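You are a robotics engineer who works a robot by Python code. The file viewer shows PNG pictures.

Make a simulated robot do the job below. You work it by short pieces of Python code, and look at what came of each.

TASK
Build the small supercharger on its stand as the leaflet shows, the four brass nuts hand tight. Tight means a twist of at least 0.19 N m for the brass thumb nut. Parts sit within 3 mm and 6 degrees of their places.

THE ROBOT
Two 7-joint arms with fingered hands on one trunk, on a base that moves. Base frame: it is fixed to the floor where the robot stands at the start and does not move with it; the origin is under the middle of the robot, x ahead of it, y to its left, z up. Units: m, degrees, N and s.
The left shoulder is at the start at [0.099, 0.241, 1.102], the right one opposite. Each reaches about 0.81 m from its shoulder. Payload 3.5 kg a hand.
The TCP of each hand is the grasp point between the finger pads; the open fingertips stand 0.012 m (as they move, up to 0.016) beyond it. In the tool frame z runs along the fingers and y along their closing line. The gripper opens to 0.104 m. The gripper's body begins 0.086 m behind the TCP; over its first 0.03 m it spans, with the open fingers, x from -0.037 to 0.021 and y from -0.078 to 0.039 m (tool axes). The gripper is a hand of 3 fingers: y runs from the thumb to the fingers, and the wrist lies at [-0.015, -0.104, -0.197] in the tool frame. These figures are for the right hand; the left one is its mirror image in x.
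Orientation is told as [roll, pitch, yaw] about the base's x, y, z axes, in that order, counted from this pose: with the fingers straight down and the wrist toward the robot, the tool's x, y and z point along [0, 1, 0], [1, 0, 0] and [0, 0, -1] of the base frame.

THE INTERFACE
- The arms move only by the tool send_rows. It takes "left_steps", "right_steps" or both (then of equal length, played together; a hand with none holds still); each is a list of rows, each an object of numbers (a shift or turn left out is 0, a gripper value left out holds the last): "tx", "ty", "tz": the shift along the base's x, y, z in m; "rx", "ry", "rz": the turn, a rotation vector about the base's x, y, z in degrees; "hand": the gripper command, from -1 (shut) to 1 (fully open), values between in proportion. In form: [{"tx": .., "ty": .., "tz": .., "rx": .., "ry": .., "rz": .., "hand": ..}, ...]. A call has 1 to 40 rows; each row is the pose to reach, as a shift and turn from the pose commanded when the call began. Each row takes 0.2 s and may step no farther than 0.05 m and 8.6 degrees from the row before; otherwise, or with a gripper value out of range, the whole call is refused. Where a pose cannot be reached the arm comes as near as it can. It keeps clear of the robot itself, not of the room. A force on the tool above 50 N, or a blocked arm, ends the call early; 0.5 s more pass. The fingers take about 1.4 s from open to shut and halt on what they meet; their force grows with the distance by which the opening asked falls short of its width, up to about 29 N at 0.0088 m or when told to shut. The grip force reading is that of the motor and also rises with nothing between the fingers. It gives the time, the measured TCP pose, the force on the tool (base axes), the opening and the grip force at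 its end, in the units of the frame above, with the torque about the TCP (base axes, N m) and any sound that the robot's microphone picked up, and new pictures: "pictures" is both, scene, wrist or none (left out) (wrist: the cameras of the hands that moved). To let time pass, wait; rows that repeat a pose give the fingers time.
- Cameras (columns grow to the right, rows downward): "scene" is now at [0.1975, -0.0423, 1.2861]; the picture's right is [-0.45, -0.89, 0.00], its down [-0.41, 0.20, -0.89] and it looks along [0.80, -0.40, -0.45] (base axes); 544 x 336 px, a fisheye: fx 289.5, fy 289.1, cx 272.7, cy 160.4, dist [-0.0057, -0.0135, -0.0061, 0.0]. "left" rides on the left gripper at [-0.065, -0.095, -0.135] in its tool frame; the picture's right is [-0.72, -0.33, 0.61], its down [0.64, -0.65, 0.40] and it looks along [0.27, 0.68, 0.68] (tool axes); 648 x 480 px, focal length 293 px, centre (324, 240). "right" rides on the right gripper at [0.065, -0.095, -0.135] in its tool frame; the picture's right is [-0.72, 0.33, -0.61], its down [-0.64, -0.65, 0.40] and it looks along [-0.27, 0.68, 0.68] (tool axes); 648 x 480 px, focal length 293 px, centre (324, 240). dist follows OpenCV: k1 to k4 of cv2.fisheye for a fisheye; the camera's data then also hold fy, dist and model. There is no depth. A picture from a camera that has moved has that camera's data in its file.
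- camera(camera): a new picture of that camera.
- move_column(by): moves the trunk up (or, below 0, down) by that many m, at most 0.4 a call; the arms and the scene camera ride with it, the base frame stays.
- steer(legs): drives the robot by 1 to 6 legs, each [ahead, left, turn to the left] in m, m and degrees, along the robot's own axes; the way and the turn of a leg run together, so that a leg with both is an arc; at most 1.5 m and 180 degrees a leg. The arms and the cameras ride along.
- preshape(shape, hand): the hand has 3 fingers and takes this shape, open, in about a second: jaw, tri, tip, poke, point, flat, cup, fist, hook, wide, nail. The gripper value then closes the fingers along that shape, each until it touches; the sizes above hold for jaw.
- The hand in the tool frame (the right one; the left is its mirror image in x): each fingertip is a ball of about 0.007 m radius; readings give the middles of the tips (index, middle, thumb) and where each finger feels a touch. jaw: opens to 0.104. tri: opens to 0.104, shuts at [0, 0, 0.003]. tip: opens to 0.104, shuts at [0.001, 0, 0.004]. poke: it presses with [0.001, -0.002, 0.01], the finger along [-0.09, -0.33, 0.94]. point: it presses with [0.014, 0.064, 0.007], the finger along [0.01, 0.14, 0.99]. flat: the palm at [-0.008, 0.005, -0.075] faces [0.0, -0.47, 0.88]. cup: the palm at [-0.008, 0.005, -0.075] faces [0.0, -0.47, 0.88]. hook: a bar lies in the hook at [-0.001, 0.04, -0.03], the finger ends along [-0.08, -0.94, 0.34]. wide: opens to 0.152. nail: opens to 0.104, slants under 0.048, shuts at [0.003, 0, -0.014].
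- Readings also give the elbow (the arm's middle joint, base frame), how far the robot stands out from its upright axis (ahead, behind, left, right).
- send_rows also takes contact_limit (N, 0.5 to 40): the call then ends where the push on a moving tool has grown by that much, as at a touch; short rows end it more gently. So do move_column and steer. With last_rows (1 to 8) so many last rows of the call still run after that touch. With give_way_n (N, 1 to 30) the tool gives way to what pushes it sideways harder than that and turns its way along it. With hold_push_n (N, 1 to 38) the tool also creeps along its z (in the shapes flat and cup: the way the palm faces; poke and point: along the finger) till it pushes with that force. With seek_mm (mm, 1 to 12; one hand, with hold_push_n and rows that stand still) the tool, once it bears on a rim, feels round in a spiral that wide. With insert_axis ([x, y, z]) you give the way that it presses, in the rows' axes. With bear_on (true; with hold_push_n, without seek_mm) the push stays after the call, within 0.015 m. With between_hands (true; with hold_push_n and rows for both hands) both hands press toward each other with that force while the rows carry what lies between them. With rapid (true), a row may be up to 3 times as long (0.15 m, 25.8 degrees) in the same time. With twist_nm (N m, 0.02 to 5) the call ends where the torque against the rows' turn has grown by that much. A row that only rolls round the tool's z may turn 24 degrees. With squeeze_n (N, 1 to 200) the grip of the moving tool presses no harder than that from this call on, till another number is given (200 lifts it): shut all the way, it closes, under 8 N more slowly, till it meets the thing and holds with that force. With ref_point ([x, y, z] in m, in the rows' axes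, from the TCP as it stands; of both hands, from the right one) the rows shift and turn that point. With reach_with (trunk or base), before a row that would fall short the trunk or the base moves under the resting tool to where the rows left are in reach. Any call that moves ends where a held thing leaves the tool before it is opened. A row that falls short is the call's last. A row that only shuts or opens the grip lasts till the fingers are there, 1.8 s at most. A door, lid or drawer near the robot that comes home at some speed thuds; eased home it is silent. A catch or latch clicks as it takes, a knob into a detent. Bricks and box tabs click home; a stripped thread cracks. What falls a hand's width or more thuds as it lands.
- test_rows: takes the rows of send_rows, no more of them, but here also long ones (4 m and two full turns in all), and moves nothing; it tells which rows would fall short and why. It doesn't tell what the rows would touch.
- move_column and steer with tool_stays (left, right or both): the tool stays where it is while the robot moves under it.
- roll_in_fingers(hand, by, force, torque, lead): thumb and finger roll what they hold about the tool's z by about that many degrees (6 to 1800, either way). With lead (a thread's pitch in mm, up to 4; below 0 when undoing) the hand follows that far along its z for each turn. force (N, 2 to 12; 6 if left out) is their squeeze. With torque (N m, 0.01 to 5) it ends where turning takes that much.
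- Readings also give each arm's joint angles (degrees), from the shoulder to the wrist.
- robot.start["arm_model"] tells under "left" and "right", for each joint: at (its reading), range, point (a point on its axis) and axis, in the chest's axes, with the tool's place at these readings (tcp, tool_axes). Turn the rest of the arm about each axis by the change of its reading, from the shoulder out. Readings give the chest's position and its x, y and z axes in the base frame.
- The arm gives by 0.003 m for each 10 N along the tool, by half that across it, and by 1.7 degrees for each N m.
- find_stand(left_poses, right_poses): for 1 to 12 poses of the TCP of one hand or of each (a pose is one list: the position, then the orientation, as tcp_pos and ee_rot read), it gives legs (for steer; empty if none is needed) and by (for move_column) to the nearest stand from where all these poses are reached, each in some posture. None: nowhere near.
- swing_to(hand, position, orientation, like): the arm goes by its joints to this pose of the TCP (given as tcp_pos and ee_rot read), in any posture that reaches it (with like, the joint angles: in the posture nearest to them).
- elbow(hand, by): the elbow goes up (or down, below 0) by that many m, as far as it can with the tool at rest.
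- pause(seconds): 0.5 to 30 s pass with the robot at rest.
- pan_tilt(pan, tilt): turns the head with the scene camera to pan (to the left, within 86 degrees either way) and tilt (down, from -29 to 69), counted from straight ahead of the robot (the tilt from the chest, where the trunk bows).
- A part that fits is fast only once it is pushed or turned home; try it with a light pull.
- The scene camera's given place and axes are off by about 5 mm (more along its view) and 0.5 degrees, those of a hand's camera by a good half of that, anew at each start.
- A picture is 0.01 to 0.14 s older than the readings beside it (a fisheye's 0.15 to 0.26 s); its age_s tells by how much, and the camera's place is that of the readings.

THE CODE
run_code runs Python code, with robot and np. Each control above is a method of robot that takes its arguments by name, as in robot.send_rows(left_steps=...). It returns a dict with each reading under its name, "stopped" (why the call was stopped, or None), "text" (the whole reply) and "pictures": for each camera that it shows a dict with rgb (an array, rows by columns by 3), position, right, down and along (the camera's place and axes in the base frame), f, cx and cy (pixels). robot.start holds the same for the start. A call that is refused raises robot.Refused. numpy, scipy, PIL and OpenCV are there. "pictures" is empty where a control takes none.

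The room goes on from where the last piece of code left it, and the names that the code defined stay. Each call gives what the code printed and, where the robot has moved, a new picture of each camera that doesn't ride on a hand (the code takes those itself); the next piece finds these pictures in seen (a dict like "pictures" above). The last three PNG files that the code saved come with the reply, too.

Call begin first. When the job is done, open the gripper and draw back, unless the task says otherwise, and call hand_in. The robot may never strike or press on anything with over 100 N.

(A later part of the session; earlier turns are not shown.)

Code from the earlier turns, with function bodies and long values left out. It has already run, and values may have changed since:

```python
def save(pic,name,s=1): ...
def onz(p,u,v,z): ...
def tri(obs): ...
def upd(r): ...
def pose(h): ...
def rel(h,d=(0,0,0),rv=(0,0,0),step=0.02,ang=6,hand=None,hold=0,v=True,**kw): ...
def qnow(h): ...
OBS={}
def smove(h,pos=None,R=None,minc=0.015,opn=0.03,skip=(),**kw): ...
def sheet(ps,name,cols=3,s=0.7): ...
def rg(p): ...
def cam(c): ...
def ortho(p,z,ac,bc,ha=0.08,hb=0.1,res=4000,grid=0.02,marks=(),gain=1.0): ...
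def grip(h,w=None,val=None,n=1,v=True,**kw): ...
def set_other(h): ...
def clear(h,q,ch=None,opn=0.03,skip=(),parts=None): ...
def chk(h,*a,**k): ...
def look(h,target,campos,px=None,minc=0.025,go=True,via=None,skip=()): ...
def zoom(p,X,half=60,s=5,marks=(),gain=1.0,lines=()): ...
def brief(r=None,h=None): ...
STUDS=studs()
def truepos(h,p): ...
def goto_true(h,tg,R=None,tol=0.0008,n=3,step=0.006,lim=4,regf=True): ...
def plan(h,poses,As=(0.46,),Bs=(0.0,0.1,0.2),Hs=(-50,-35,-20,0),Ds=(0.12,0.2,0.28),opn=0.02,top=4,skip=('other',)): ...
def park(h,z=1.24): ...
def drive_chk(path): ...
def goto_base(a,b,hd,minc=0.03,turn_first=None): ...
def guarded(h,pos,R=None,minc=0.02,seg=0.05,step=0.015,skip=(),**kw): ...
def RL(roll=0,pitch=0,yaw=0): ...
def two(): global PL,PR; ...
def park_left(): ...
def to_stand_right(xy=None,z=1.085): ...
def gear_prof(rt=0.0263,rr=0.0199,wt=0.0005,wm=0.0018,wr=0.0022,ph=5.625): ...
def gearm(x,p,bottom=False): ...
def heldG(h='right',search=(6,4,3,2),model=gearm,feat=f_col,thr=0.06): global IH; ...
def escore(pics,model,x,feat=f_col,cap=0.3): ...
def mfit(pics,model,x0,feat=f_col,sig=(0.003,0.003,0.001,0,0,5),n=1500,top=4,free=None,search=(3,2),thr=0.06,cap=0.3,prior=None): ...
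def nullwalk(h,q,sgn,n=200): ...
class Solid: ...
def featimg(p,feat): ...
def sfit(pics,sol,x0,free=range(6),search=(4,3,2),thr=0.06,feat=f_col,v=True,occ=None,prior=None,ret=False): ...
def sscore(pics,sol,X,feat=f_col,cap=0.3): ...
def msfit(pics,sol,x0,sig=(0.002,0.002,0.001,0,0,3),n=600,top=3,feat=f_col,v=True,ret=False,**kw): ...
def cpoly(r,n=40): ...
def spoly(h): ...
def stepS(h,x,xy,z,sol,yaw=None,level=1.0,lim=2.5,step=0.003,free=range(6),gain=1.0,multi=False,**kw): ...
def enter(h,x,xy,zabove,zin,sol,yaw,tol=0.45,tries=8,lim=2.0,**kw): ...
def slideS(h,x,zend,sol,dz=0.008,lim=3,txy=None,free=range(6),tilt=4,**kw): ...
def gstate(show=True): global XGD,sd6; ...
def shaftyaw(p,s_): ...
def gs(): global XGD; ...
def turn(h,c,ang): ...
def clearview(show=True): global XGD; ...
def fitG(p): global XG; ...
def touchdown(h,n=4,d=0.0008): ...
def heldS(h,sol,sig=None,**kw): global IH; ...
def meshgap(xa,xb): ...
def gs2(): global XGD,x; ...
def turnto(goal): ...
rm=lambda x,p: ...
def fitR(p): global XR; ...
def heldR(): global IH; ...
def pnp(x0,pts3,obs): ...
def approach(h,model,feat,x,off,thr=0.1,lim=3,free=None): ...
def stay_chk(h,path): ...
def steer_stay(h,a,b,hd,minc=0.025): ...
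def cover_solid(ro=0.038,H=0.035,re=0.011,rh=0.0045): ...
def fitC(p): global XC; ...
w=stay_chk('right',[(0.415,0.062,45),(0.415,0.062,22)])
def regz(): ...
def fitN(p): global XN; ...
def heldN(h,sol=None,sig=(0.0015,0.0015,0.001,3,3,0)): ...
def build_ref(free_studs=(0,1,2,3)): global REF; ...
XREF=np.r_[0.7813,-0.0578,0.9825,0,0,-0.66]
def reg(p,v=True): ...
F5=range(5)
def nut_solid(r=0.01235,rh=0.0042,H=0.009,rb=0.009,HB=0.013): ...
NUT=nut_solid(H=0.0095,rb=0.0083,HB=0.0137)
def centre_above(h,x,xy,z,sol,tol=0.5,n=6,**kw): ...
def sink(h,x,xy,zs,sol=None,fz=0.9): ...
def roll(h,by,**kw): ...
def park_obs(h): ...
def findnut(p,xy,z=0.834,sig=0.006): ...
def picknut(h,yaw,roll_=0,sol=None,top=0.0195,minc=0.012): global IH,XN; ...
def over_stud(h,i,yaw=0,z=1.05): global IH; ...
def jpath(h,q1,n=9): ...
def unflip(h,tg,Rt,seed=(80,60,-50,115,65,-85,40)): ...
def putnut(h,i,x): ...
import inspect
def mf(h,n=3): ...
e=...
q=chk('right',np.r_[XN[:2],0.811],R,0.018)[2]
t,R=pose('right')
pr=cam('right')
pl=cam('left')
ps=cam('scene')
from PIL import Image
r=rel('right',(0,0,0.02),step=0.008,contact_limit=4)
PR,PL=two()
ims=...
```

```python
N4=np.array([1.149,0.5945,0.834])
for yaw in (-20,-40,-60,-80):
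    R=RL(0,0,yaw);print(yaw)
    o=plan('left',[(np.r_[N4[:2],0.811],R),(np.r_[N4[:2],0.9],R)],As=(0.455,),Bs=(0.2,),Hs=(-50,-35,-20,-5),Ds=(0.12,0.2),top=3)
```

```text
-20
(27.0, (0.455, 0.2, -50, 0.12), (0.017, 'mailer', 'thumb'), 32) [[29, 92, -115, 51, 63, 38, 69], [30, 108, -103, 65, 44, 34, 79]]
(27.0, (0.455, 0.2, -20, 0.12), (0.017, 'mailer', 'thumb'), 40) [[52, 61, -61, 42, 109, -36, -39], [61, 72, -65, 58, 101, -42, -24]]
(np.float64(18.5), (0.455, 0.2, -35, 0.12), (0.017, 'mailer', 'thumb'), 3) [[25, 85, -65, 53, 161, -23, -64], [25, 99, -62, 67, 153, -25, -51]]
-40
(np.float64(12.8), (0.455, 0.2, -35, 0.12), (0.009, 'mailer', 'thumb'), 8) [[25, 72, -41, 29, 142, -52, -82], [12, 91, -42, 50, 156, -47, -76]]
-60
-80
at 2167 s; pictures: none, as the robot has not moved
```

```python
M=OBS['mailer'].data;print(M.min(0),M.max(0));lo=M[M[:,2]<0.84];print(lo[np.argsort(np.linalg.norm(lo[:,:2]-N4[:2],axis=1))[:5]]);print(M[np.argsort(np.linalg.norm(M[:,:2]-N4[:2],axis=1))[:5]])
L_=OBS['leaf'].data;print(L_.min(0),L_.max(0))
for yaw in (-10,0,15,30):
    R=RL(0,0,yaw);print(yaw)
    o=plan('left',[(np.r_[N4[:2],0.811],R),(np.r_[N4[:2],0.9],R)],As=(0.455,),Bs=(0.1,0.2),Hs=(-50,-35,-20,-5),Ds=(0.12,0.2),top=3)
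```

```text
[0.714 0.632 0.82 ] [1.175 0.91  1.092]
[[1.132  0.632  0.82  ]
 [1.14   0.638  0.82  ]
 [1.1331 0.6381 0.8309]
 [1.1197 0.6342 0.82  ]
 [1.1411 0.6441 0.8309]]
[[1.132  0.632  0.82  ]
 [1.14   0.638  0.82  ]
 [1.1331 0.6381 0.8309]
 [1.1197 0.6342 0.82  ]
 [1.1411 0.6441 0.8309]]
[0.737 0.08  0.82 ] [0.944 0.517 1.092]
-10
(31.0, (0.455, 0.2, -50, 0.12), (0.021, 'mailer', 'thumb'), 37) [[9, 95, -93, 59, 73, 30, 67], [7, 110, -91, 72, 68, 31, 72]]
(31.0, (0.455, 0.2, -20, 0.12), (0.021, 'mailer', 'thumb'), 48) [[53, 65, -67, 50, 96, -29, -14], [62, 74, -68, 64, 88, -38, -2]]
(np.float64(30.3), (0.455, 0.2, -35, 0.12), (0.021, 'mailer', 'thumb'), 19) [[14, 87, -53, 61, 142, -14, -37], [13, 102, -55, 73, 145, -16, -31]]
0
(35.0, (0.455, 0.2, -50, 0.12), (0.025, 'mailer', 'thumb'), 35) [[28, 97, -106, 65, 79, 19, 62], [21, 112, -95, 77, 65, 17, 76]]
(35.0, (0.455, 0.2, -50, 0.2), (0.025, 'mailer', 'thumb'), 42) [[17, 79, -103, 44, 79, 21, 70], [22, 98, -99, 66, 77, 16, 64]]
(35.0, (0.455, 0.2, -35, 0.12), (0.025, 'mailer', 'thumb'), 47) [[40, 88, -81, 66, 100, -10, 15], [45, 100, -76, 78, 94, -20, 20]]
15
(41.0, (0.455, 0.2, -35, 0.12), (0.031, 'mailer', 'thumb'), 47) [[42, 88, -82, 71, 55, -20, 71], [47, 100, -76, 82, 66, -29, 59]]
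(41.0, (0.455, 0.2, -20, 0.12), (0.031, 'mailer', 'thumb'), 59) [[54, 66, -69, 61, 55, -36, 48], [60, 74, -67, 73, 58, -47, 46]]
(np.float64(38.4), (0.455, 0.2, -50, 0.12), (0.029, 'leaf', 'fore'), 19) [[69, 103, -128, 72, 18, -5, 121], [32, 114, -95, 83, 30, -2, 116]]
30
(41.0, (0.455, 0.2, -50, 0.12), (0.031, 'mailer', 'fing'), 33) [[41, 100, -105, 75, 32, -15, 127], [27, 114, -89, 86, 53, -14, 107]]
(40.0, (0.455, 0.2, -50, 0.2), (0.03, 'mailer', 'fing'), 31) [[17, 83, -90, 57, 24, -11, 141], [17, 100, -86, 75, 35, -15, 129]]
(35.0, (0.455, 0.2, -35, 0.12), (0.025, 'leaf', 'fore'), 21) [[86, 86, -126, 73, 49, -31, 92], [98, 98, -115, 84, 53, -48, 73]]
at 2167 s; pictures: none, as the robot has not moved
```

```python
t,R=pose('left');smove('left',t+[-0.07,0.03,0.05],R,minc=0.02,v=False,opn=0.005)
t,R=pose('left');smove('left',(0.64,0.2,1.12),RL(-25,5,5),minc=0.02,v=False,opn=0.005)
park('left');park('right');brief()
upd(robot.preshape(shape='nail',hand='left'));grip('left',0.036)
print(drive_chk([(0.28,0.1,0),(0.28,0.1,-35),(0.455,0.2,-35)]))
```

```text
Traceback (most recent call last):
  File "code270", line 1, in <module>
    t,R=pose('left');smove('left',t+[-0.07,0.03,0.05],R,minc=0.02,v=False,opn=0.005)
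                     ~~~~~^^^^^^^^^^^^^^^^^^^^^^^^^^^^^^^^^^^^^^^^^^^^^^^^^^^^^^^^^^
  File "code18", line 42, in smove
    if w[0]<minc or e>0.004: raise RuntimeError(f'not moved: {w} {e} {q}')
                             ^^^^^^^^^^^^^^^^^^^^^^^^^^^^^^^^^^^^^^^^^^^^^
RuntimeError: not moved: (0.081, 'leaf', 'fing') 0.0179 [ 41.  58. -55. 144.  30. -58. 115.]
at 2167 s; pictures: none, as the robot has not moved
```

```python
for tg,R in [((0.72,0.12,1.06),RL(-35,5,10)),((0.72,0.16,1.12),RL(-25,5,5)),((0.70,0.2,1.16),RL(-15,0,0)),((0.70,0.3,1.2),RL(0,0,-5))]:
    print(tg,chk('left',tg,R,0.005))
```

```text
(0.72, 0.12, 1.06) ((0.068, 'leaf', 'fing'), 0.0, array([ 66.,  50., -56., 135.,  50., -77.,  97.]))
(0.72, 0.16, 1.12) ((0.066, 'leaf', 'fing'), 0.0, array([ 79.,  51., -53., 131.,  69., -87.,  84.]))
(0.7, 0.2, 1.16) ((0.067, 'leaf', 'fing'), 0.0, array([ 87.,  54., -50., 133.,  75., -96.,  77.]))
(0.7, 0.3, 1.2) ((0.065, 'leaf', 'fing'), 0.0, array([  94.,   63.,  -47.,  126.,   82., -103.,   52.]))
at 2167 s; pictures: none, as the robot has not moved
```

```python
smove('left',(0.72,0.16,1.12),RL(-25,5,5),minc=0.02,v=False,opn=0.005)
smove('left',(0.70,0.3,1.2),RL(0,0,-5),minc=0.02,v=False,opn=0.005)
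park('left');park('right');brief()
upd(robot.preshape(shape='nail',hand='left'));grip('left',0.036)
print(drive_chk([(0.28,0.1,0),(0.28,0.1,-35),(0.455,0.2,-35)]))
```

```text
l [0.642  0.4073 1.2401] [ 0.1 -0.2 -9.7] F [ 0.3 -0.1  0.3] M [ 0.   -0.01 -0.01] w 0.0049 gf 0.0 q [ 90  85 -35 121  98 -98  27] 
r [ 0.6391 -0.3519  1.2403] [0.3 0.3 9.8] F [-0.6 -0.1  0.5] M [ 0.02  0.01 -0.05] w 0.0368 gf 0.0 q [121  88 -68 121 100 -96  26] 
w 0.0365 gf 0.1 tips [[-0.0017, 0.0243, -0.0136], [0.0089, -0.0039, -0.0463], [-0.0018, -0.026, -0.0149]] {}
(0.118, 'leaf', 'up', 'left')
at 2179 s; pictures: scene
```

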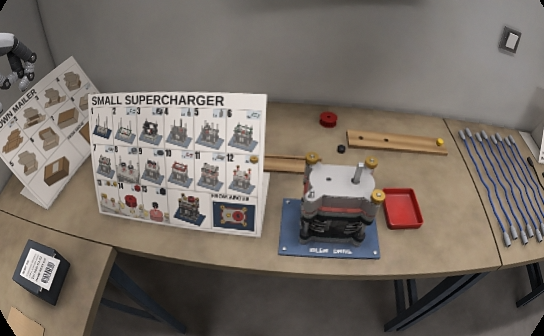

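```python
upd(robot.elbow(hand='right',by=-0.08));print(qnow('right'))
goto_base(0.28,0.1,0)
goto_base(0.455,0.2,-35,turn_first=True)
brief()
for tg,R in [((1.05,0.5,1.15),RL(0,0,-10)),((1.12,0.58,1.0),RL(0,0,10))]:
    print(chk('left',tg,R,0.018))
```

```text
[  68.9   72.6   -3.6  119.6   92.5 -114.3   28.2]
base [0.2806 0.1016 0.1   ] (0.265, 'leaf', 'fing', 'left')
base [  0.4549   0.198  -34.7   ] (0.115, 'leaf', 'up', 'left')
l [0.9672 0.3014 1.2411] [  0.   -0.3 -44.4] F [ 0.6  0.1 -0.3] M [-0.    0.01  0.03] w 0.0369 gf 0.1 q [103  85 -47 120  99 -99  27] 
r [ 0.5345 -0.32    1.2403] [  0.2   0.2 -25. ] F [-0.5 -0.4  0. ] M [0.02 0.02 0.  ] w 0.0368 gf 0.0 q [  69   73   -4  120   92 -114   28] 
((0.119, 'leaf', 'thumb'), 0.0, array([ 96., 114., -64., 111.,  85., -79.,  23.]))
((0.096, 'wall', 'fing'), 0.0, array([ 87., 110., -88.,  96.,  70., -51.,  40.]))
at 2186 s; pictures: scene
```

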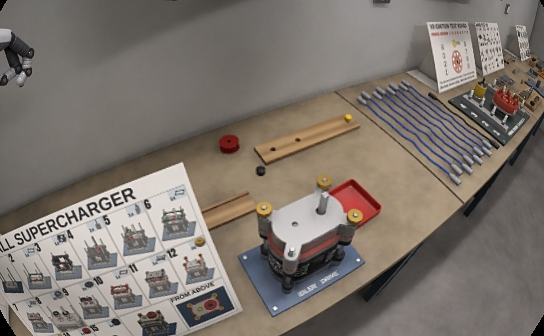

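```python
guarded('left',(1.05,0.5,1.15),RL(0,0,-10),minc=0.03)
guarded('left',(1.12,0.57,0.98),RL(0,0,12),minc=0.03)
p=cam('left');XN=findnut(p,N4)
Image.fromarray(p['rgb']).resize((1296,960),Image.LANCZOS).save('b.png')
save(zoom(p,XN[:3],80,5,lines=NUT(XN,p)),'a.png')
```

```text
l [1.0488 0.499  1.1497] [ -0.1   0.1 -10. ] F [0.1 1.  0.3] M [ 0.01  0.01 -0.03] w 0.0369 gf 0.1 q [ 93 115 -62 112  87 -78  22] 
   clear [(0.123, 'leaf', 'thumb'), (0.166, 'wall', 'fing')]
l [1.1207 0.5691 0.9773] [ 0.  -0.3 11.8] F [-0.2 -0.1  0. ] M [-0.   -0.02  0.02] w 0.0369 gf 0.0 q [ 88 109 -93  98  64 -50  48] 
   clear [(0.081, 'leaf', 'fore'), (0.096, 'wall', 'fing')]
msfit [1.1439 0.5899 0.834  0.     0.     0.    ] score 0.289 0.14 [117]
at 2198 s; pictures: scene, b.png, a.png
```

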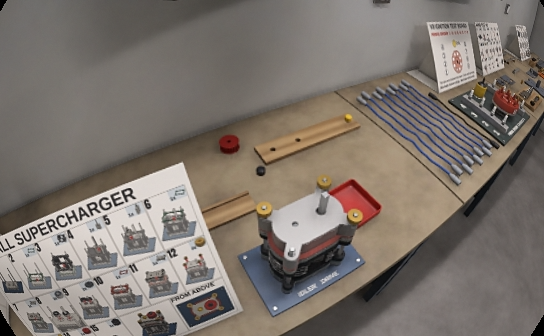

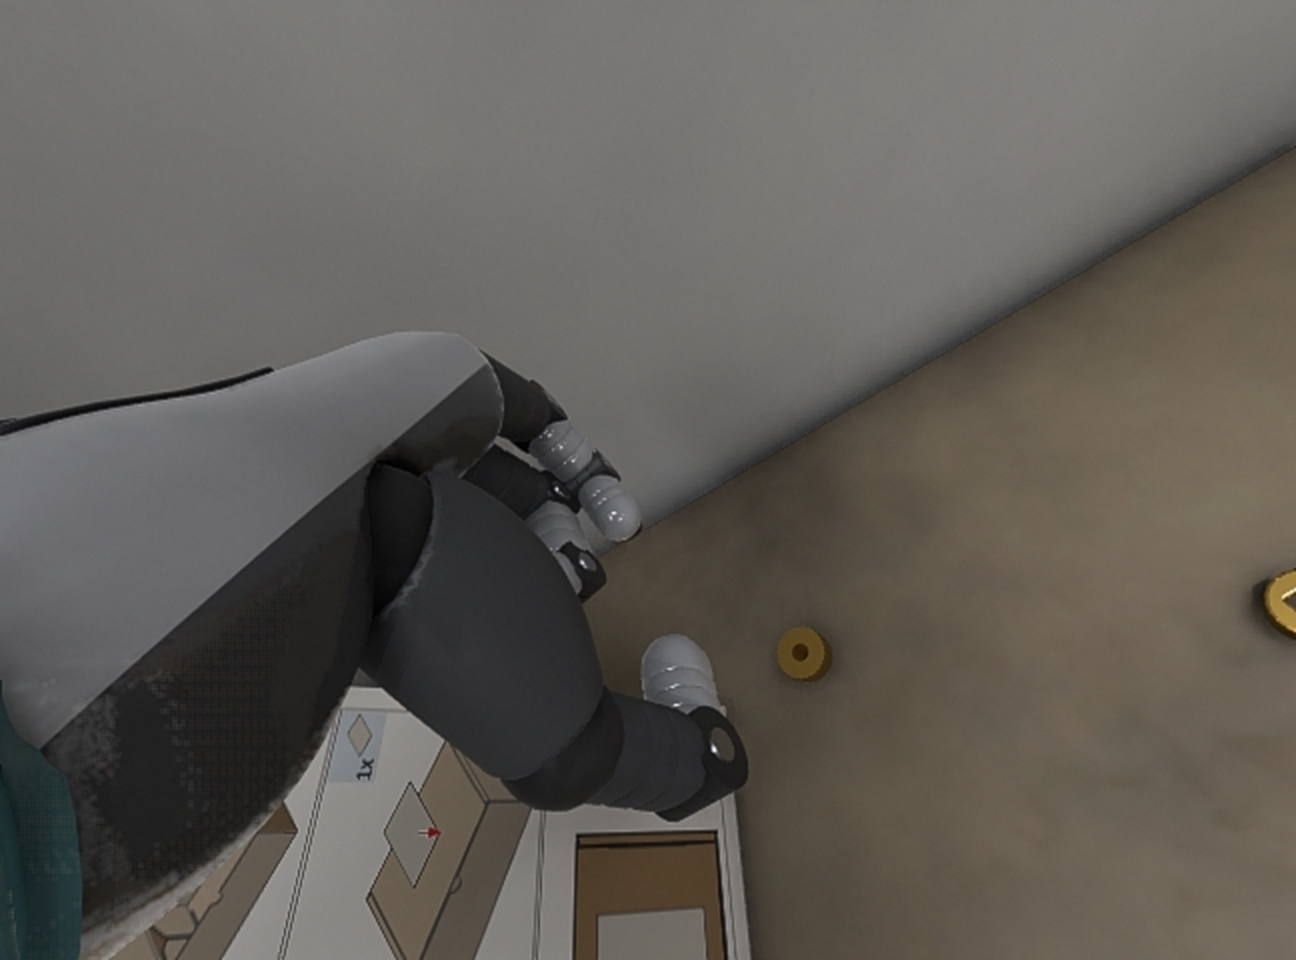

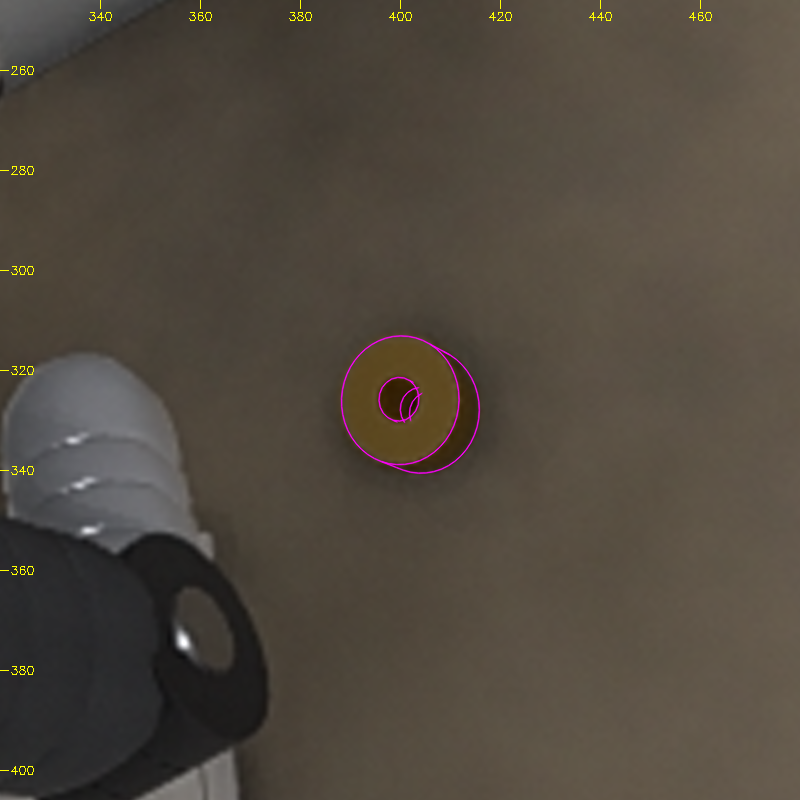

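```python
print(onz(p,(362,353),0.82),onz(p,(377,479),0.82))
R=RL(0,0,15);w,e,q=chk('left',np.r_[XN[:2],0.811],R,0.018);print(w,e,q,clear('left',q,opn=0.018))
```

```text
Traceback (most recent call last):
  File "code275", line 1, in <module>
    print(onz(p,(362,353),0.82),onz(p,(377,479),0.82))
          ~~~^^^^^^^^^^^^^^^^^^
TypeError: onz() missing 1 required positional argument: 'z'
at 2198 s; pictures: none, as the robot has not moved
```

```python
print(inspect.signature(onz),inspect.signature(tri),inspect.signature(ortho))
print(onz(p,362,353,0.82),onz(p,377,479,0.82))
R=RL(0,0,15);w,e,q=chk('left',np.r_[XN[:2],0.811],R,0.018);print(w,e,q,clear('left',q,opn=0.018))
```

```text
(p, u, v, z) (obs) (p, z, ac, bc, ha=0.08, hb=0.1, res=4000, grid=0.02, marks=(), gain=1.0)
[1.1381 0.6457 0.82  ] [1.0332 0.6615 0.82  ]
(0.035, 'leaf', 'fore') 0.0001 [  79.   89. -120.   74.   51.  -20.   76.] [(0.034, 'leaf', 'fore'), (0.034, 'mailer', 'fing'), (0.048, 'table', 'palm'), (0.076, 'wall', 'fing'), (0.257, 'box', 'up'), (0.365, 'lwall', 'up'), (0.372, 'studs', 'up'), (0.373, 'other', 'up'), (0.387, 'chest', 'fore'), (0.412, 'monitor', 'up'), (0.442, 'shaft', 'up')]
at 2198 s; pictures: none, as the robot has not moved
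```

```python
upd(robot.elbow(hand='left',by=-0.04));print(qnow('left'))
w,e,q=chk('left',np.r_[XN[:2],0.811],R,0.018);print(w,e,q,clear('left',q,opn=0.018)[:3])
if w[0]>0.03:
    guarded('left',np.r_[XN[:2],0.9],R,minc=0.025)
    x=picknut('left',15,minc=0.02);print(x)
```

```text
[ 111.   110.6 -106.8   98.4   60.1  -58.    43. ]
(0.035, 'leaf', 'fore') 0.0002 [ 105.   90. -144.   75.   52.  -21.   74.] [(0.034, 'leaf', 'fore'), (0.038, 'mailer', 'thumb'), (0.052, 'table', 'palm')]
l [1.1434 0.592  0.902 ] [ 0.1 -0.1 15.2] F [-0.  -0.3  0.2] M [0.01 0.   0.01] w 0.0369 gf 0.0 q [ 109  103 -122   85   60  -42   50] 
   clear [(0.057, 'leaf', 'fore'), (0.063, 'mailer', 'fing')]
l [1.1433 0.5919 0.8475] [ 0.2  0.1 14.6] F [-0.   0.8  0.1] M [-0.01  0.01 -0.02] w 0.0369 gf 0.1 q [ 100   95 -130   78   57  -27   63] 
   clear [(0.041, 'mailer', 'thumb'), (0.045, 'leaf', 'fore')]
  d [  2.8   1.5 -17.5]
  d [-0.2  0.8 -1.1]
  d [ -2.1  -2.6 -12.6]
  d [ 1.8  4.4 -2.3]
l [1.1471 0.5949 0.8125] [ 0.1 -0.1 14.6] F [-0.5  1.4  4.4] M [-0.01 -0.11  0.02] w 0.0364 gf 0.0 q [  94   88 -136   72   53  -18   75] 
   [[-0.0047, 0.021, -0.0072], None, None]
l [1.1458 0.5955 0.8132] [ 0.1  0.  14.7] F [-0.4  0.5  3.1] M [-0.02 -0.02 -0.03] w 0.0174 gf 6.1 q [  94   88 -136   72   53  -18   75] 
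   [[-0.0029, 0.0121, -0.0121], None, [-0.0046, -0.0132, -0.0154]]
l [1.1455 0.5947 0.8312] [ 0.2  0.1 14.7] F [-0.8 -0.2  0.1] M [ 0.   -0.01  0.  ] w 0.0173 gf 6.0 q [  97   92 -132   75   56  -23   67] 
   [[-0.0025, 0.011, -0.0129], None, [-0.0042, -0.0124, -0.0151]]
held [-0.0056  0.0007 -0.0223] [-1.   4.1  0. ] 0.24 [97] 0.0173 6.0 [[-0.0025, 0.011, -0.0129], None, [-0.0042, -0.0124, -0.0151]]
[ 1.1465  0.588   0.8528 -0.9994  4.1274  0.    ]
at 2212 s; pictures: scene, b.png
```

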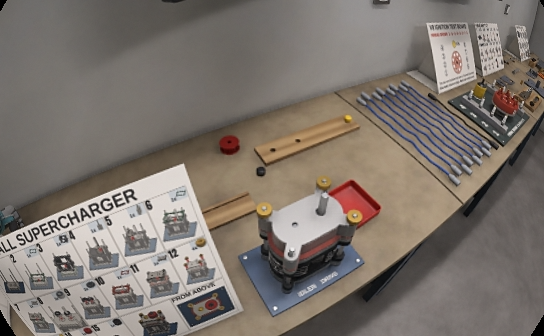

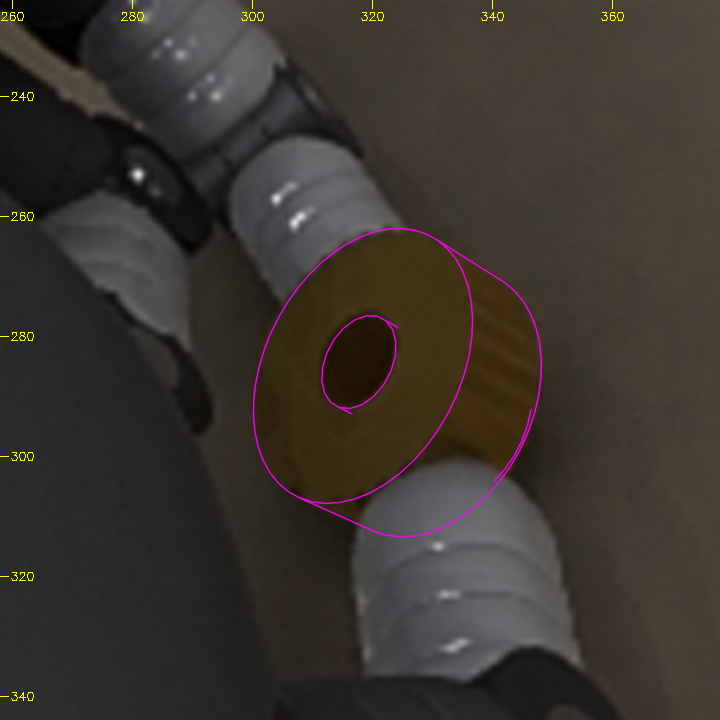

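```python
guarded('left',(1.135,0.58,0.90),RL(0,0,15),minc=0.025,step=0.01);p,x=heldN('left')
guarded('left',(1.12,0.57,0.98),RL(0,0,12),minc=0.03);p,x=heldN('left')
guarded('left',(1.05,0.5,1.15),RL(0,0,-10),minc=0.03);p,x=heldN('left')
```

```text
l [1.1333 0.5799 0.9013] [-0.2 -0.3 15.2] F [-0.1  0.4 -0.5] M [-0.01 -0.01 -0.02] w 0.0171 gf 6.3 q [ 101  103 -117   89   56  -40   57] 
   clear [(0.05, 'leaf', 'fore'), (0.07, 'mailer', 'fing')]
held [-0.0046  0.001  -0.0201] [1.6 0.1 0.5] 0.22 [97] 0.0171 6.3 [[-0.0015, 0.0107, -0.0124], None, [-0.0027, -0.0123, -0.0138]]
l [1.1206 0.5691 0.9789] [-0.2  0.2 12.1] F [-0.7 -0.  -0.2] M [-0.02 -0.01  0.03] w 0.0171 gf 5.7 q [ 101  109 -102   97   63  -54   45] 
   clear [(0.079, 'leaf', 'fore'), (0.098, 'wall', 'fing')]
held [-0.0046  0.0013 -0.0196] [ 1.2 -0.2 -2.6] 0.19 [98] 0.0171 5.7 [[-0.0021, 0.0115, -0.0135], None, [-0.0028, -0.0126, -0.0137]]
l [1.0485 0.5006 1.1484] [ 0.2 -0.3 -9.8] F [0.6 0.4 0.2] M [0.05 0.01 0.04] w 0.0176 gf 6.1 q [110 113 -74 113  81 -84  22] 
   clear [(0.13, 'leaf', 'thumb'), (0.17, 'wall', 'palm')]
held [-0.0043  0.0017 -0.0201] [  0.7   0.8 -24.5] 0.21 [97] 0.0176 6.1 [[-0.0016, 0.0106, -0.0131], None, [-0.0032, -0.0125, -0.0147]]
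at 2222 s; pictures: scene
```

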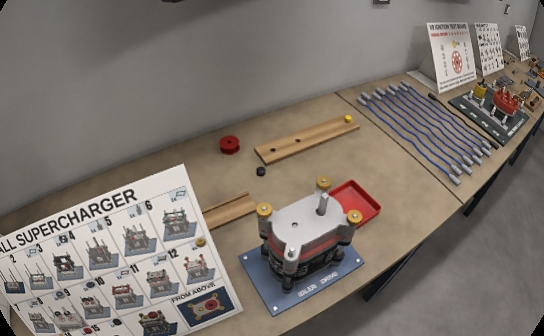

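```python
guarded('left',(0.99,0.32,1.18),RL(0,0,-25),minc=0.03)
print(drive_chk([(0.30,0.06,-35),(0.26,-0.10,-35)]))
goto_base(0.30,0.06,-35);goto_base(0.26,-0.12,-35)
brief(h='left');print(stay_chk('left',[(0.26,-0.12,0)]))
p,x=heldN('left')
```

```text
l [0.9894 0.3183 1.1816] [ -0.1  -0.1 -25.1] F [-0.7  0.3 -0.9] M [-0.04  0.01  0.  ] w 0.0171 gf 6.1 q [107  93 -64 129  86 -93  44] 
   clear [(0.104, 'leaf', 'thumb'), (0.194, 'chest', 'cam')]
(0.075, 'leaf', 'thumb', 'left')
base [  0.3016   0.0544 -34.4   ] (0.075, 'leaf', 'thumb', 'left')
base [  0.2575  -0.1212 -33.9   ] (0.091, 'leaf', 'fing', 'left')
l [0.7923 0.0035 1.1812] [  0.1   0.  -24.6] F [ 0.2 -0.3 -1.2] M [-0.01  0.01  0.02] w 0.0172 gf 6.7 q [107  92 -64 129  86 -93  44] 
((0.137, 'leaf', 'fing', 'left'), np.float64(0.0001), array([104.,  38., -71., 101.,  77., -83.,  38.]))
held [-0.0053  0.001  -0.0214] [  0.2   1.7 -39.3] 0.22 [98] 0.0172 6.7 [[-0.0017, 0.0098, -0.0136], None, [-0.004, -0.0121, -0.015]]
at 2231 s; pictures: scene
```

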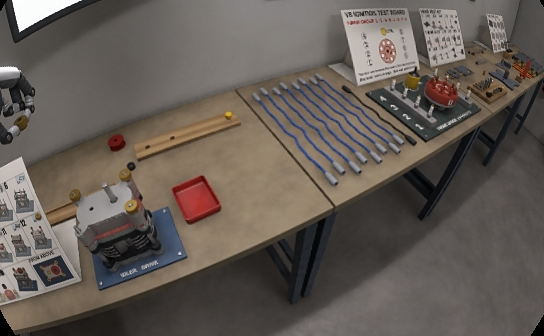

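```python
steer_stay('left',0.25,-0.12,0)
upd(robot.elbow(hand='left',by=-0.05));print(qnow('left'))
x=over_stud('left',0,yaw=-20,z=1.05)
upd(robot.preshape(shape='jaw',hand='right'));grip('right',val=-0.9,v=False)
for cp in [(0.66,-0.20,1.11),(0.68,-0.17,1.08),(0.64,-0.16,1.06),(0.72,-0.2,1.1)]:
    print(cp);o=look('right',(0.745,-0.005,1.0),cp,go=False)
```

```text
((0.137, 'leaf', 'fing', 'left'), np.float64(0.0001), array([104.,  37., -71.,  98.,  77., -83.,  37.]))
None [ 0.2573 -0.1225  0.5   ] [105.3  38.  -71.4 100.1  78.1 -83.1  37.9]
[ 93.1  33.  -54.5 100.1  69.1 -94.2  34.6]
l [0.7388 0.0087 1.0277] [  0.1  -0.2 -19.5] F [-0.3 -0.3 -0.1] M [ 0.01 -0.03  0.  ] w 0.0174 gf 6.1 q [ 72  42 -61 122  52 -86  50] 
   clear [(0.013, 'studs', 'fing'), (0.077, 'shaft', 'fing')]
held [-0.0051  0.0008 -0.0207] [  1.3   1.3 -34.2] 0.19 [94] 0.0174 6.1 [[-0.0014, 0.0104, -0.0126], None, [-0.003, -0.0126, -0.0156]]
(0.66, -0.2, 1.11)
[ 0.6365 -0.0707  0.9872] [85.9183 56.362   6.8085] (0.065, 'studs', 'fing') [ 23.  22. -36. 123.  57. -67. 114.]
(0.68, -0.17, 1.08)
[ 0.6456 -0.0233  0.9818] [107.1216  65.3145  21.0602] (0.054, 'studs', 'palm') [ 23.  15. -40. 115.  57. -61. 122.]
(0.64, -0.16, 1.06)
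[ 0.6593 -0.0231  0.9449] [89.5171 42.7085  3.193 ] (0.039, 'studs', 'palm') [ 14.  11. -38. 114.  40. -51. 100.]
(0.72, -0.2, 1.1)
[ 0.6453 -0.0621  1.0119] [124.0983  74.2512  46.3112] (0.053, 'studs', 'palm') [ 35.  24. -40. 112.  81. -67. 122.]
at 2247 s; pictures: scene
```

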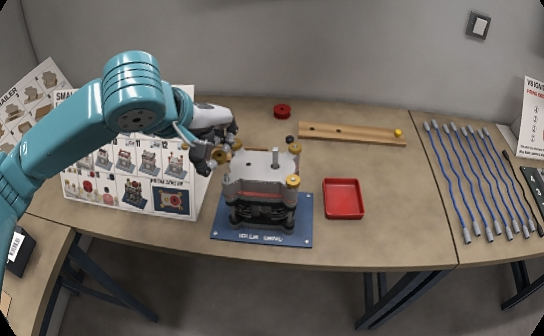

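```python
for tg,cp in [((0.78,-0.04,0.99),(0.66,-0.20,1.11)),((0.78,-0.04,0.99),(0.68,-0.22,1.10)),((0.76,-0.02,0.99),(0.72,-0.24,1.10))]:
    o=look('right',tg,cp,go=False)
p=look('right',(0.78,-0.04,0.99),(0.68,-0.22,1.10))
t,R=pose('left');print(chk('left',t-[0,0,0.05],R,0.012,('studs',)))
x=sfit(two(),NUT,x,free=F5,v=True,search=(6,4,3,2))
sheet([zoom(p,STUDS[0]+[0,0.0,0.02],75,5,lines=NUT(x,p)+REF(XREF,p),gain=1.3) for p in (PR,PL)],'a.png',2,1)
```

```text
[ 0.7795 -0.163   0.9808] [ 20.7834 -10.8797  22.99  ] (0.043, 'studs', 'fing') [ 44.  26. -38. 110.  42. -68.  33.]
[ 0.8239 -0.1143  1.0784] [-46.0108 -14.5039  89.6296] (0.059, 'shaft', 'fing') [ 60.  25. -50. 108.  47. -54. -34.]
[ 0.8182 -0.0897  1.0889] [-50.5597 -14.1501 111.5504] (0.059, 'shaft', 'fing') [ 59.  20. -42.  98.  75. -55. -72.]
look [ 0.8211 -0.112   1.0811] [-46. -15.  90.] (0.059, 'shaft', 'fing') [ 64.6  26.9 -54.4 108.8  47.1 -51.2 -29.6]
((0.069, 'shaft', 'fing'), 0.0, array([ 68.,  43., -66., 121.,  45., -81.,  51.]))
sfit [  0.7346   0.0045   1.049    0.7121   1.0666 -34.2255] [121, 94] 0.32
at 2251 s; pictures: scene, a.png
```

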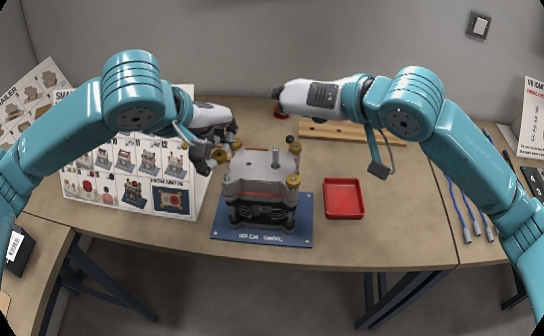

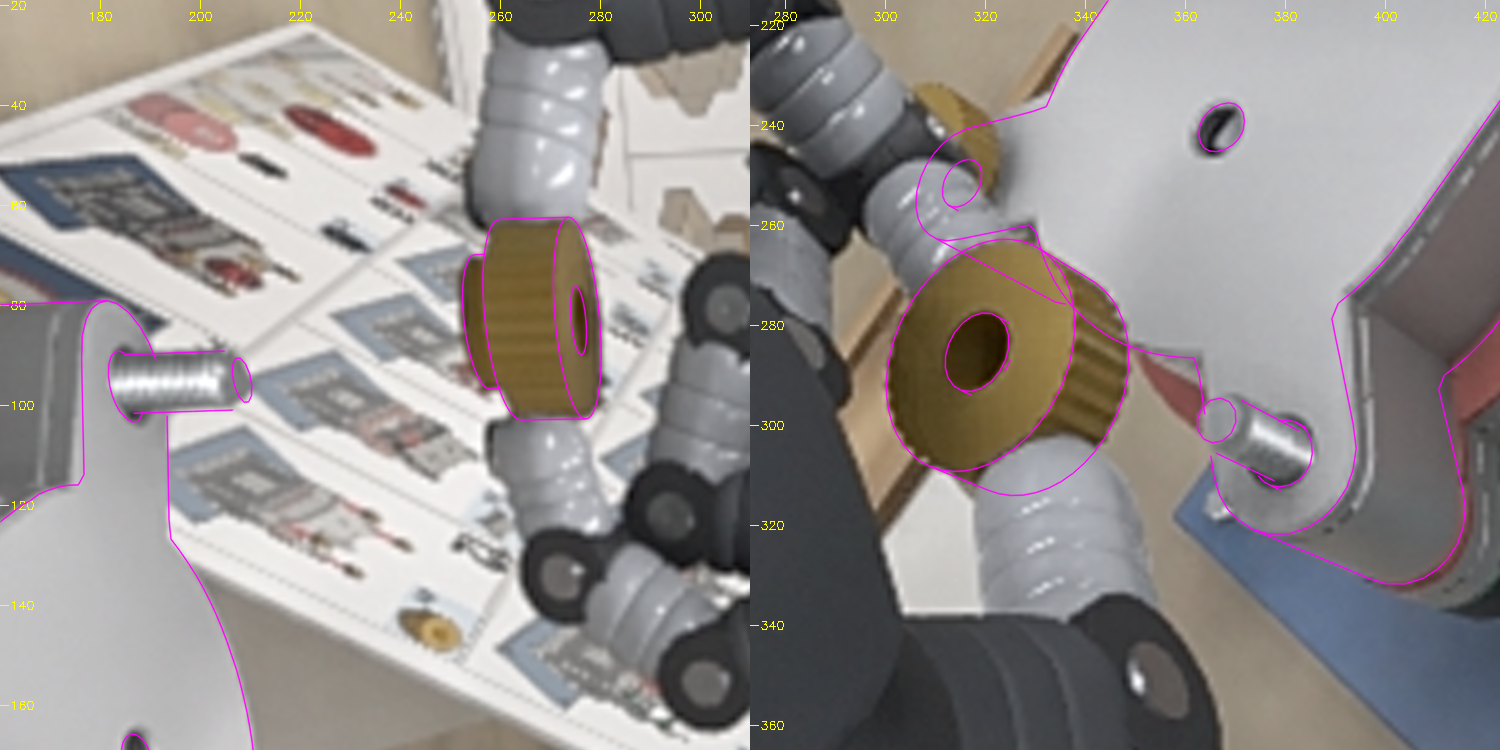

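```python
build_ref(())
x=putnut('left',0,x)
```

```text
((0.073, 'other', 'palm'), 0.0, array([ 68.,  43., -66., 121.,  45., -80.,  51.]))
[-1.3 -0.3] 1.0219 [  0.2   1.4 -34.2] 0.32 [119, 96] F [-0.3  0.2 -0.4] 0.0174 6.3
[ 1.  -0.2] 1.0161 [ -0.1   0.2 -34.2] 0.31 [120, 96] F [ 0.3 -1.1 -0.7] 0.0174 5.9
[0.6 0.1] 1.0166 [ -0.1   0.2 -34.2] 0.31 [120, 96] F [ 0.5 -0.  -0.2] 0.0174 6.3
[0.6 0.1] 1.0165 [ -0.    0.2 -34.2] 0.3 [120, 96] F [ 0.2  0.2 -0.1] 0.0174 5.8
[-0.5 -0.1] 1.0176 [  0.3  -0.5 -34.2] 0.31 [118, 96] F [-0.  -0.2 -0.5] 0.0174 5.9
[-0.4  0.6] 1.0107 [ -5.6  -1.6 -34.2] 0.31 [124, 100] F [ 0.3 -0.  -0.3] 0.0176 5.9
[-0.5 -0.1] 1.0086 [ -4.2  -1.3 -34.2] 0.33 [121, 100] F [-0.   0.1 -0.3] 0.0175 5.7
[-0.4 -0.6] 1.0045 [ -1.8  -0.6 -34.2] 0.31 [120, 95] F [-1.6 -0.6  0.2] 0.0175 6.3
l [0.7428 0.0035 0.9821] [ -0.6  -2.  -19.5] F [-0.8 -1.3 -0.2] M [-0.    0.01  0.  ] w 0.0175 gf 5.8 q [ 67  43 -65 122  44 -79  51] STOP stopped in row 3 (left hand): the force on the tool changed by as much as was asked; the commanded pose now lies on the row's line, as far along as the tool got
   > left_touch: [[-0.0018, 0.0095, -0.0137], -, [-0.0022, -0.0132, -0.0146]] | left joints allow a turn about the tool's z of: [190.0, -100.0] | stops so far: 1 | stopped in row 3 (left hand): the force on the tool changed by as much as was asked; the commanded pose now lies on the row's line, as far along as the tool got
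[-0.8 -0.5] 1.0026 [ -0.5   0.3 -36.8] 0.34 [120, 96] F [-0.8 -1.3 -0.2] 0.0175 5.8
    [-1.7 -1.4 -0.6] [0.7429 0.0037 0.982 ]
l [0.7429 0.0035 0.9819] [ -0.5  -2.  -19.6] F [-1.8 -1.  -0.6] M [0.   0.03 0.  ] w 0.0175 gf 5.8 q [ 67  43 -65 122  44 -79  51] STOP stopped in row 3 (left hand): the force on the tool changed by as much as was asked; the commanded pose now lies on the row's line, as far along as the tool got
   > left_touch: [[-0.0023, 0.0102, -0.0136], -, [-0.003, -0.0124, -0.015]] | left joints allow a turn about the tool's z of: [190.0, -100.0] | stops so far: 1 | stopped in row 3 (left hand): the force on the tool changed by as much as was asked; the commanded pose now lies on the row's line, as far along as the tool got
[-0.8 -0.6] 1.0027 [ -0.7   0.3 -36.8] 0.32 [121, 95] F [-1.8 -1.  -0.6] 0.0175 5.8
    [-1.  -0.4  0.4] [0.7429 0.0035 0.9819]
at 2263 s; pictures: scene, a.png
```

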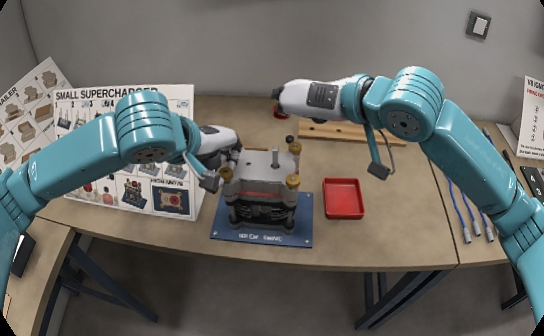

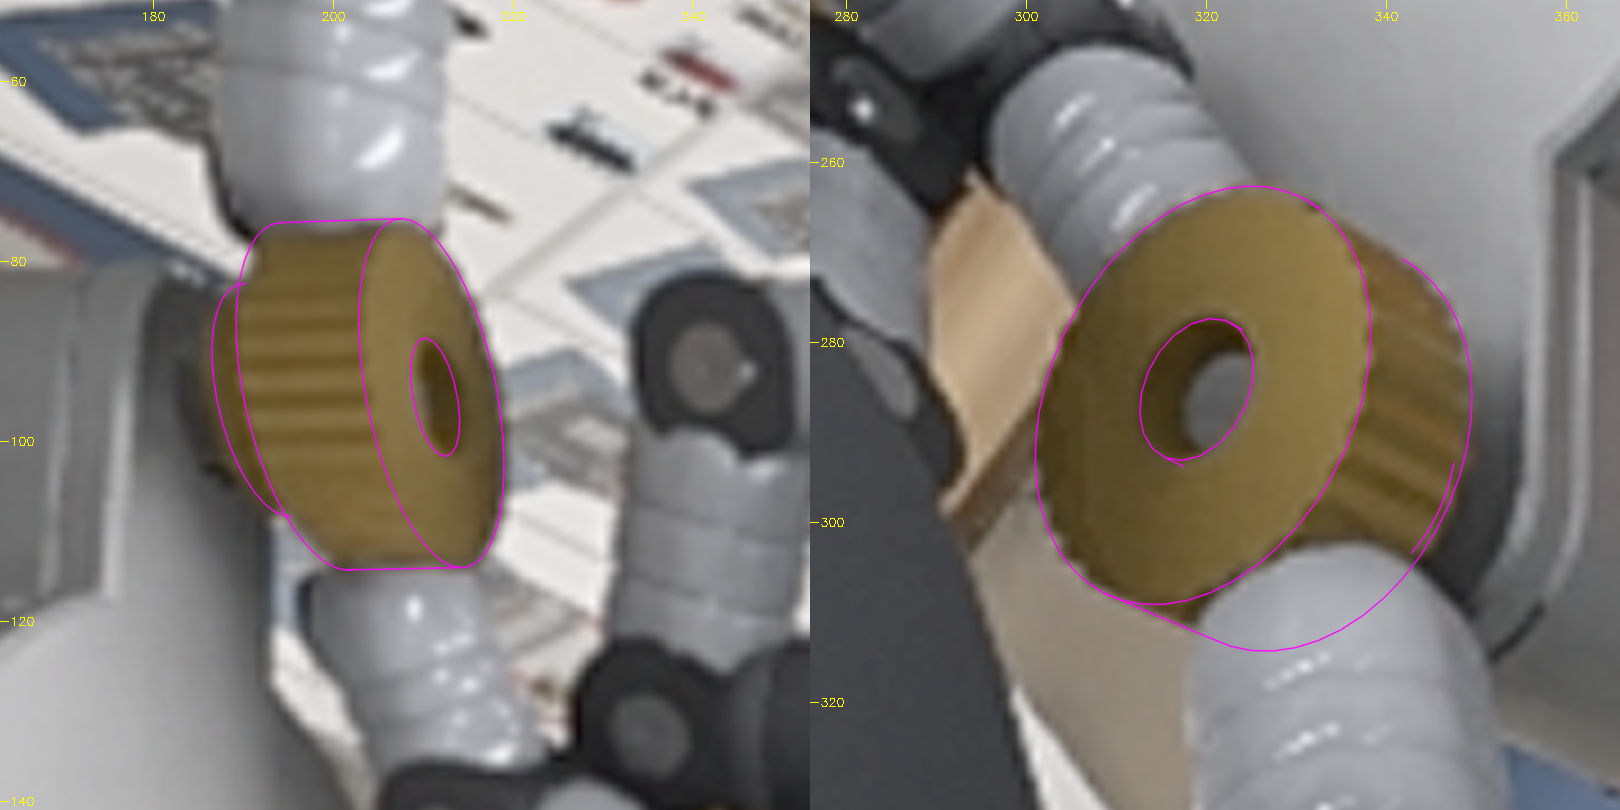

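```python
grip('left',0.03)
R=RL(0,0,-19.5)
def nut_tool(h,c,top,off):  # tcp that puts the nut centre at tool offset off
    R=pose(h)[1];return np.r_[c[:2],top]-R@np.array(off)
tg=np.r_[x[:2],1.0027]-R@np.array([-0.002,-0.001,-0.0195]);print(tg,truepos('left',PL))
goto_true('left',tg,R,tol=0.0007,n=3,step=0.002,lim=3)
r=roll('left',360,lead=1.25)
PR,PL=two();x=msfit([PR,PL],NUT,np.r_[STUDS[0][:2],1.001,0,0,0],sig=(0.001,0.001,0.002,1,1,0),free=F5,v=False);print(x,STUDS[0],truepos('left',PL))
sheet([zoom(p,STUDS[0]+[0,0.0,0.0],55,7,lines=NUT(x,p),gain=1.4) for p in (PR,PL)],'a.png',2,1)
```

```text
w 0.0304 gf 0.0 tips [[-0.0025, 0.0232, -0.0128], [0.0091, -0.0037, -0.048], [-0.0014, -0.0226, -0.0151]] {}
[0.7405 0.0016 0.9832] [0.7419 0.0052 0.9803]
  goto err [-0.   0.7  1.6] 2
l [0.7414 0.0016 0.9847] [  0.1  -0.3 -19.5] F [ 0.3 -0.2 -0.2] M [0.03 0.01 0.02] w 0.0259 gf 0.2 q [ 68  41 -65 121  45 -82  51] 
   > left_mean force: [0.38, -0.07, 0.08] | stops so far: 1 | fingers rolled: 358.0 | strokes: 12
[ 0.7391  0.      1.0009 -0.2759  0.9876  0.    ] [0.7396 0.0006 1.    ] [0.7399 0.0025 0.9825]
at 2294 s; pictures: scene, a.png
```

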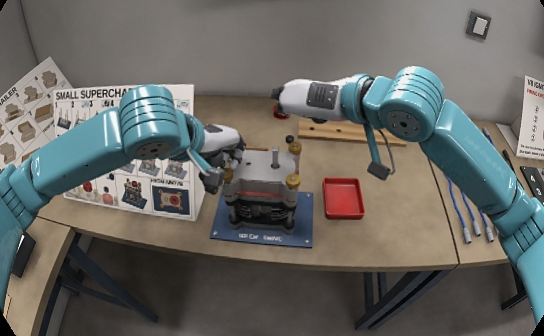

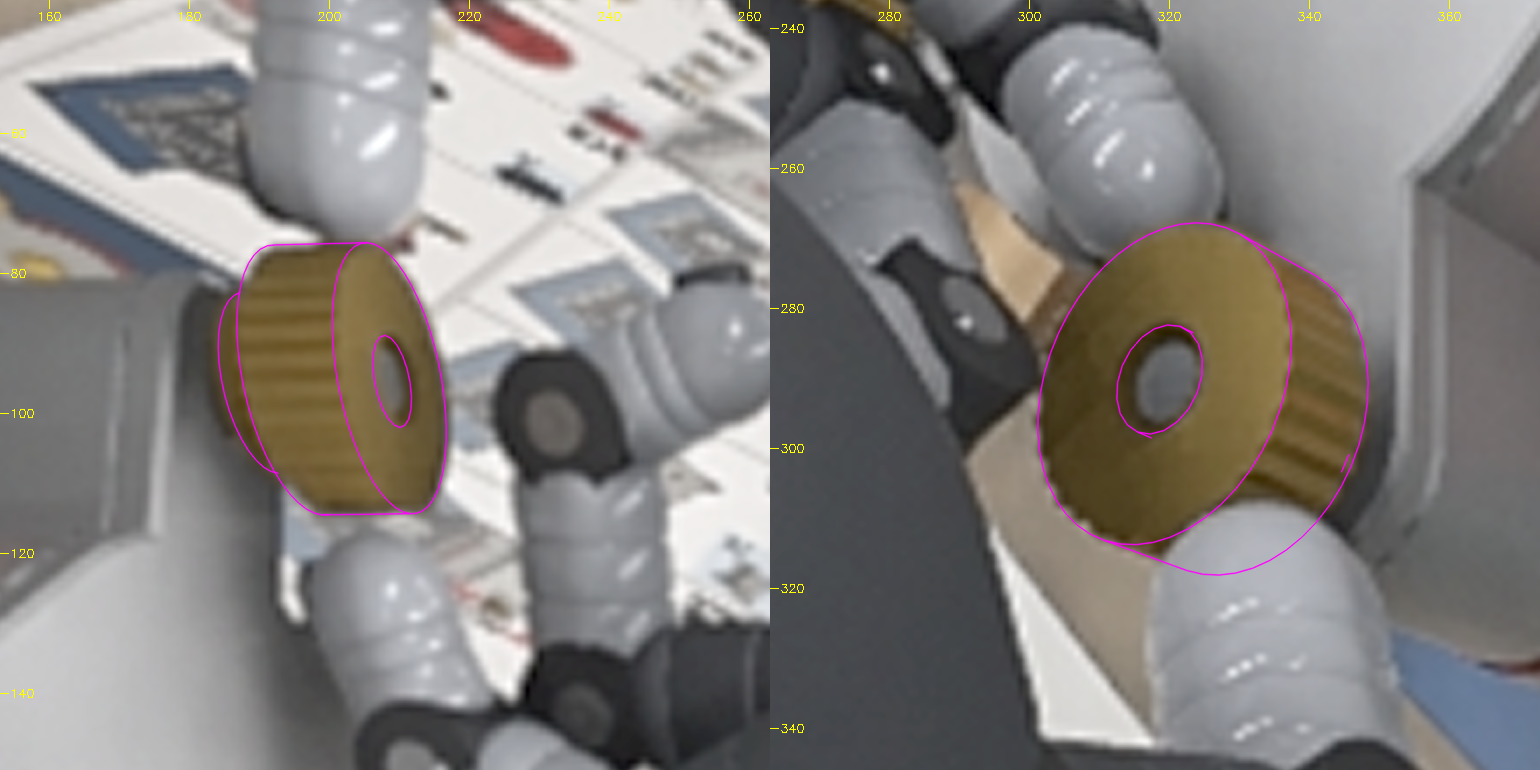

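```python
r=rel('left',(0,0,-0.003),v=False)
for k in range(2):
    r=roll('left',330)
    PR,PL=two();x=msfit([PR,PL],NUT,np.r_[STUDS[0][:2],x[2]-0.0013,0,0,0],sig=(0.001,0.001,0.002,1,1,0),free=F5,v=False);print(x,truepos('left',PL))
    if r['stopped'] or x[2]<0.9985:break
sheet([zoom(p,STUDS[0]+[0,0.0,0.0],55,7,lines=NUT(x,p),gain=1.4) for p in (PR,PL)],'a.png',2,1)
```

```text
l [0.743  0.0014 0.9794] [  0.1  -0.3 -19.5] F [-0.3 -0.7  0.3] M [ 0.01  0.01 -0.01] w 0.0256 gf 0.0 q [ 68  41 -65 120  45 -81  51] 
   > left_mean force: [-0.55, 0.74, 0.19] | stops so far: 1 | fingers rolled: 328.0 | strokes: 12
[ 0.7389  0.0001  0.9995 -0.7115  0.9278  0.    ] [0.7404 0.0026 0.9788]
l [0.7429 0.0014 0.9793] [  0.1  -0.3 -19.5] F [-0.2  0.   0.2] M [-0.02  0.02 -0.01] w 0.0255 gf 0.1 q [ 68  41 -65 120  45 -81  51] 
   > left_mean force: [-1.07, 1.32, 0.01] | stops so far: 1 | fingers rolled: 328.0 | strokes: 11
[0.7389 0.0001 0.9979 0.6227 1.0394 0.    ] [0.7401 0.0025 0.9788]
at 2346 s; pictures: scene, a.png
```

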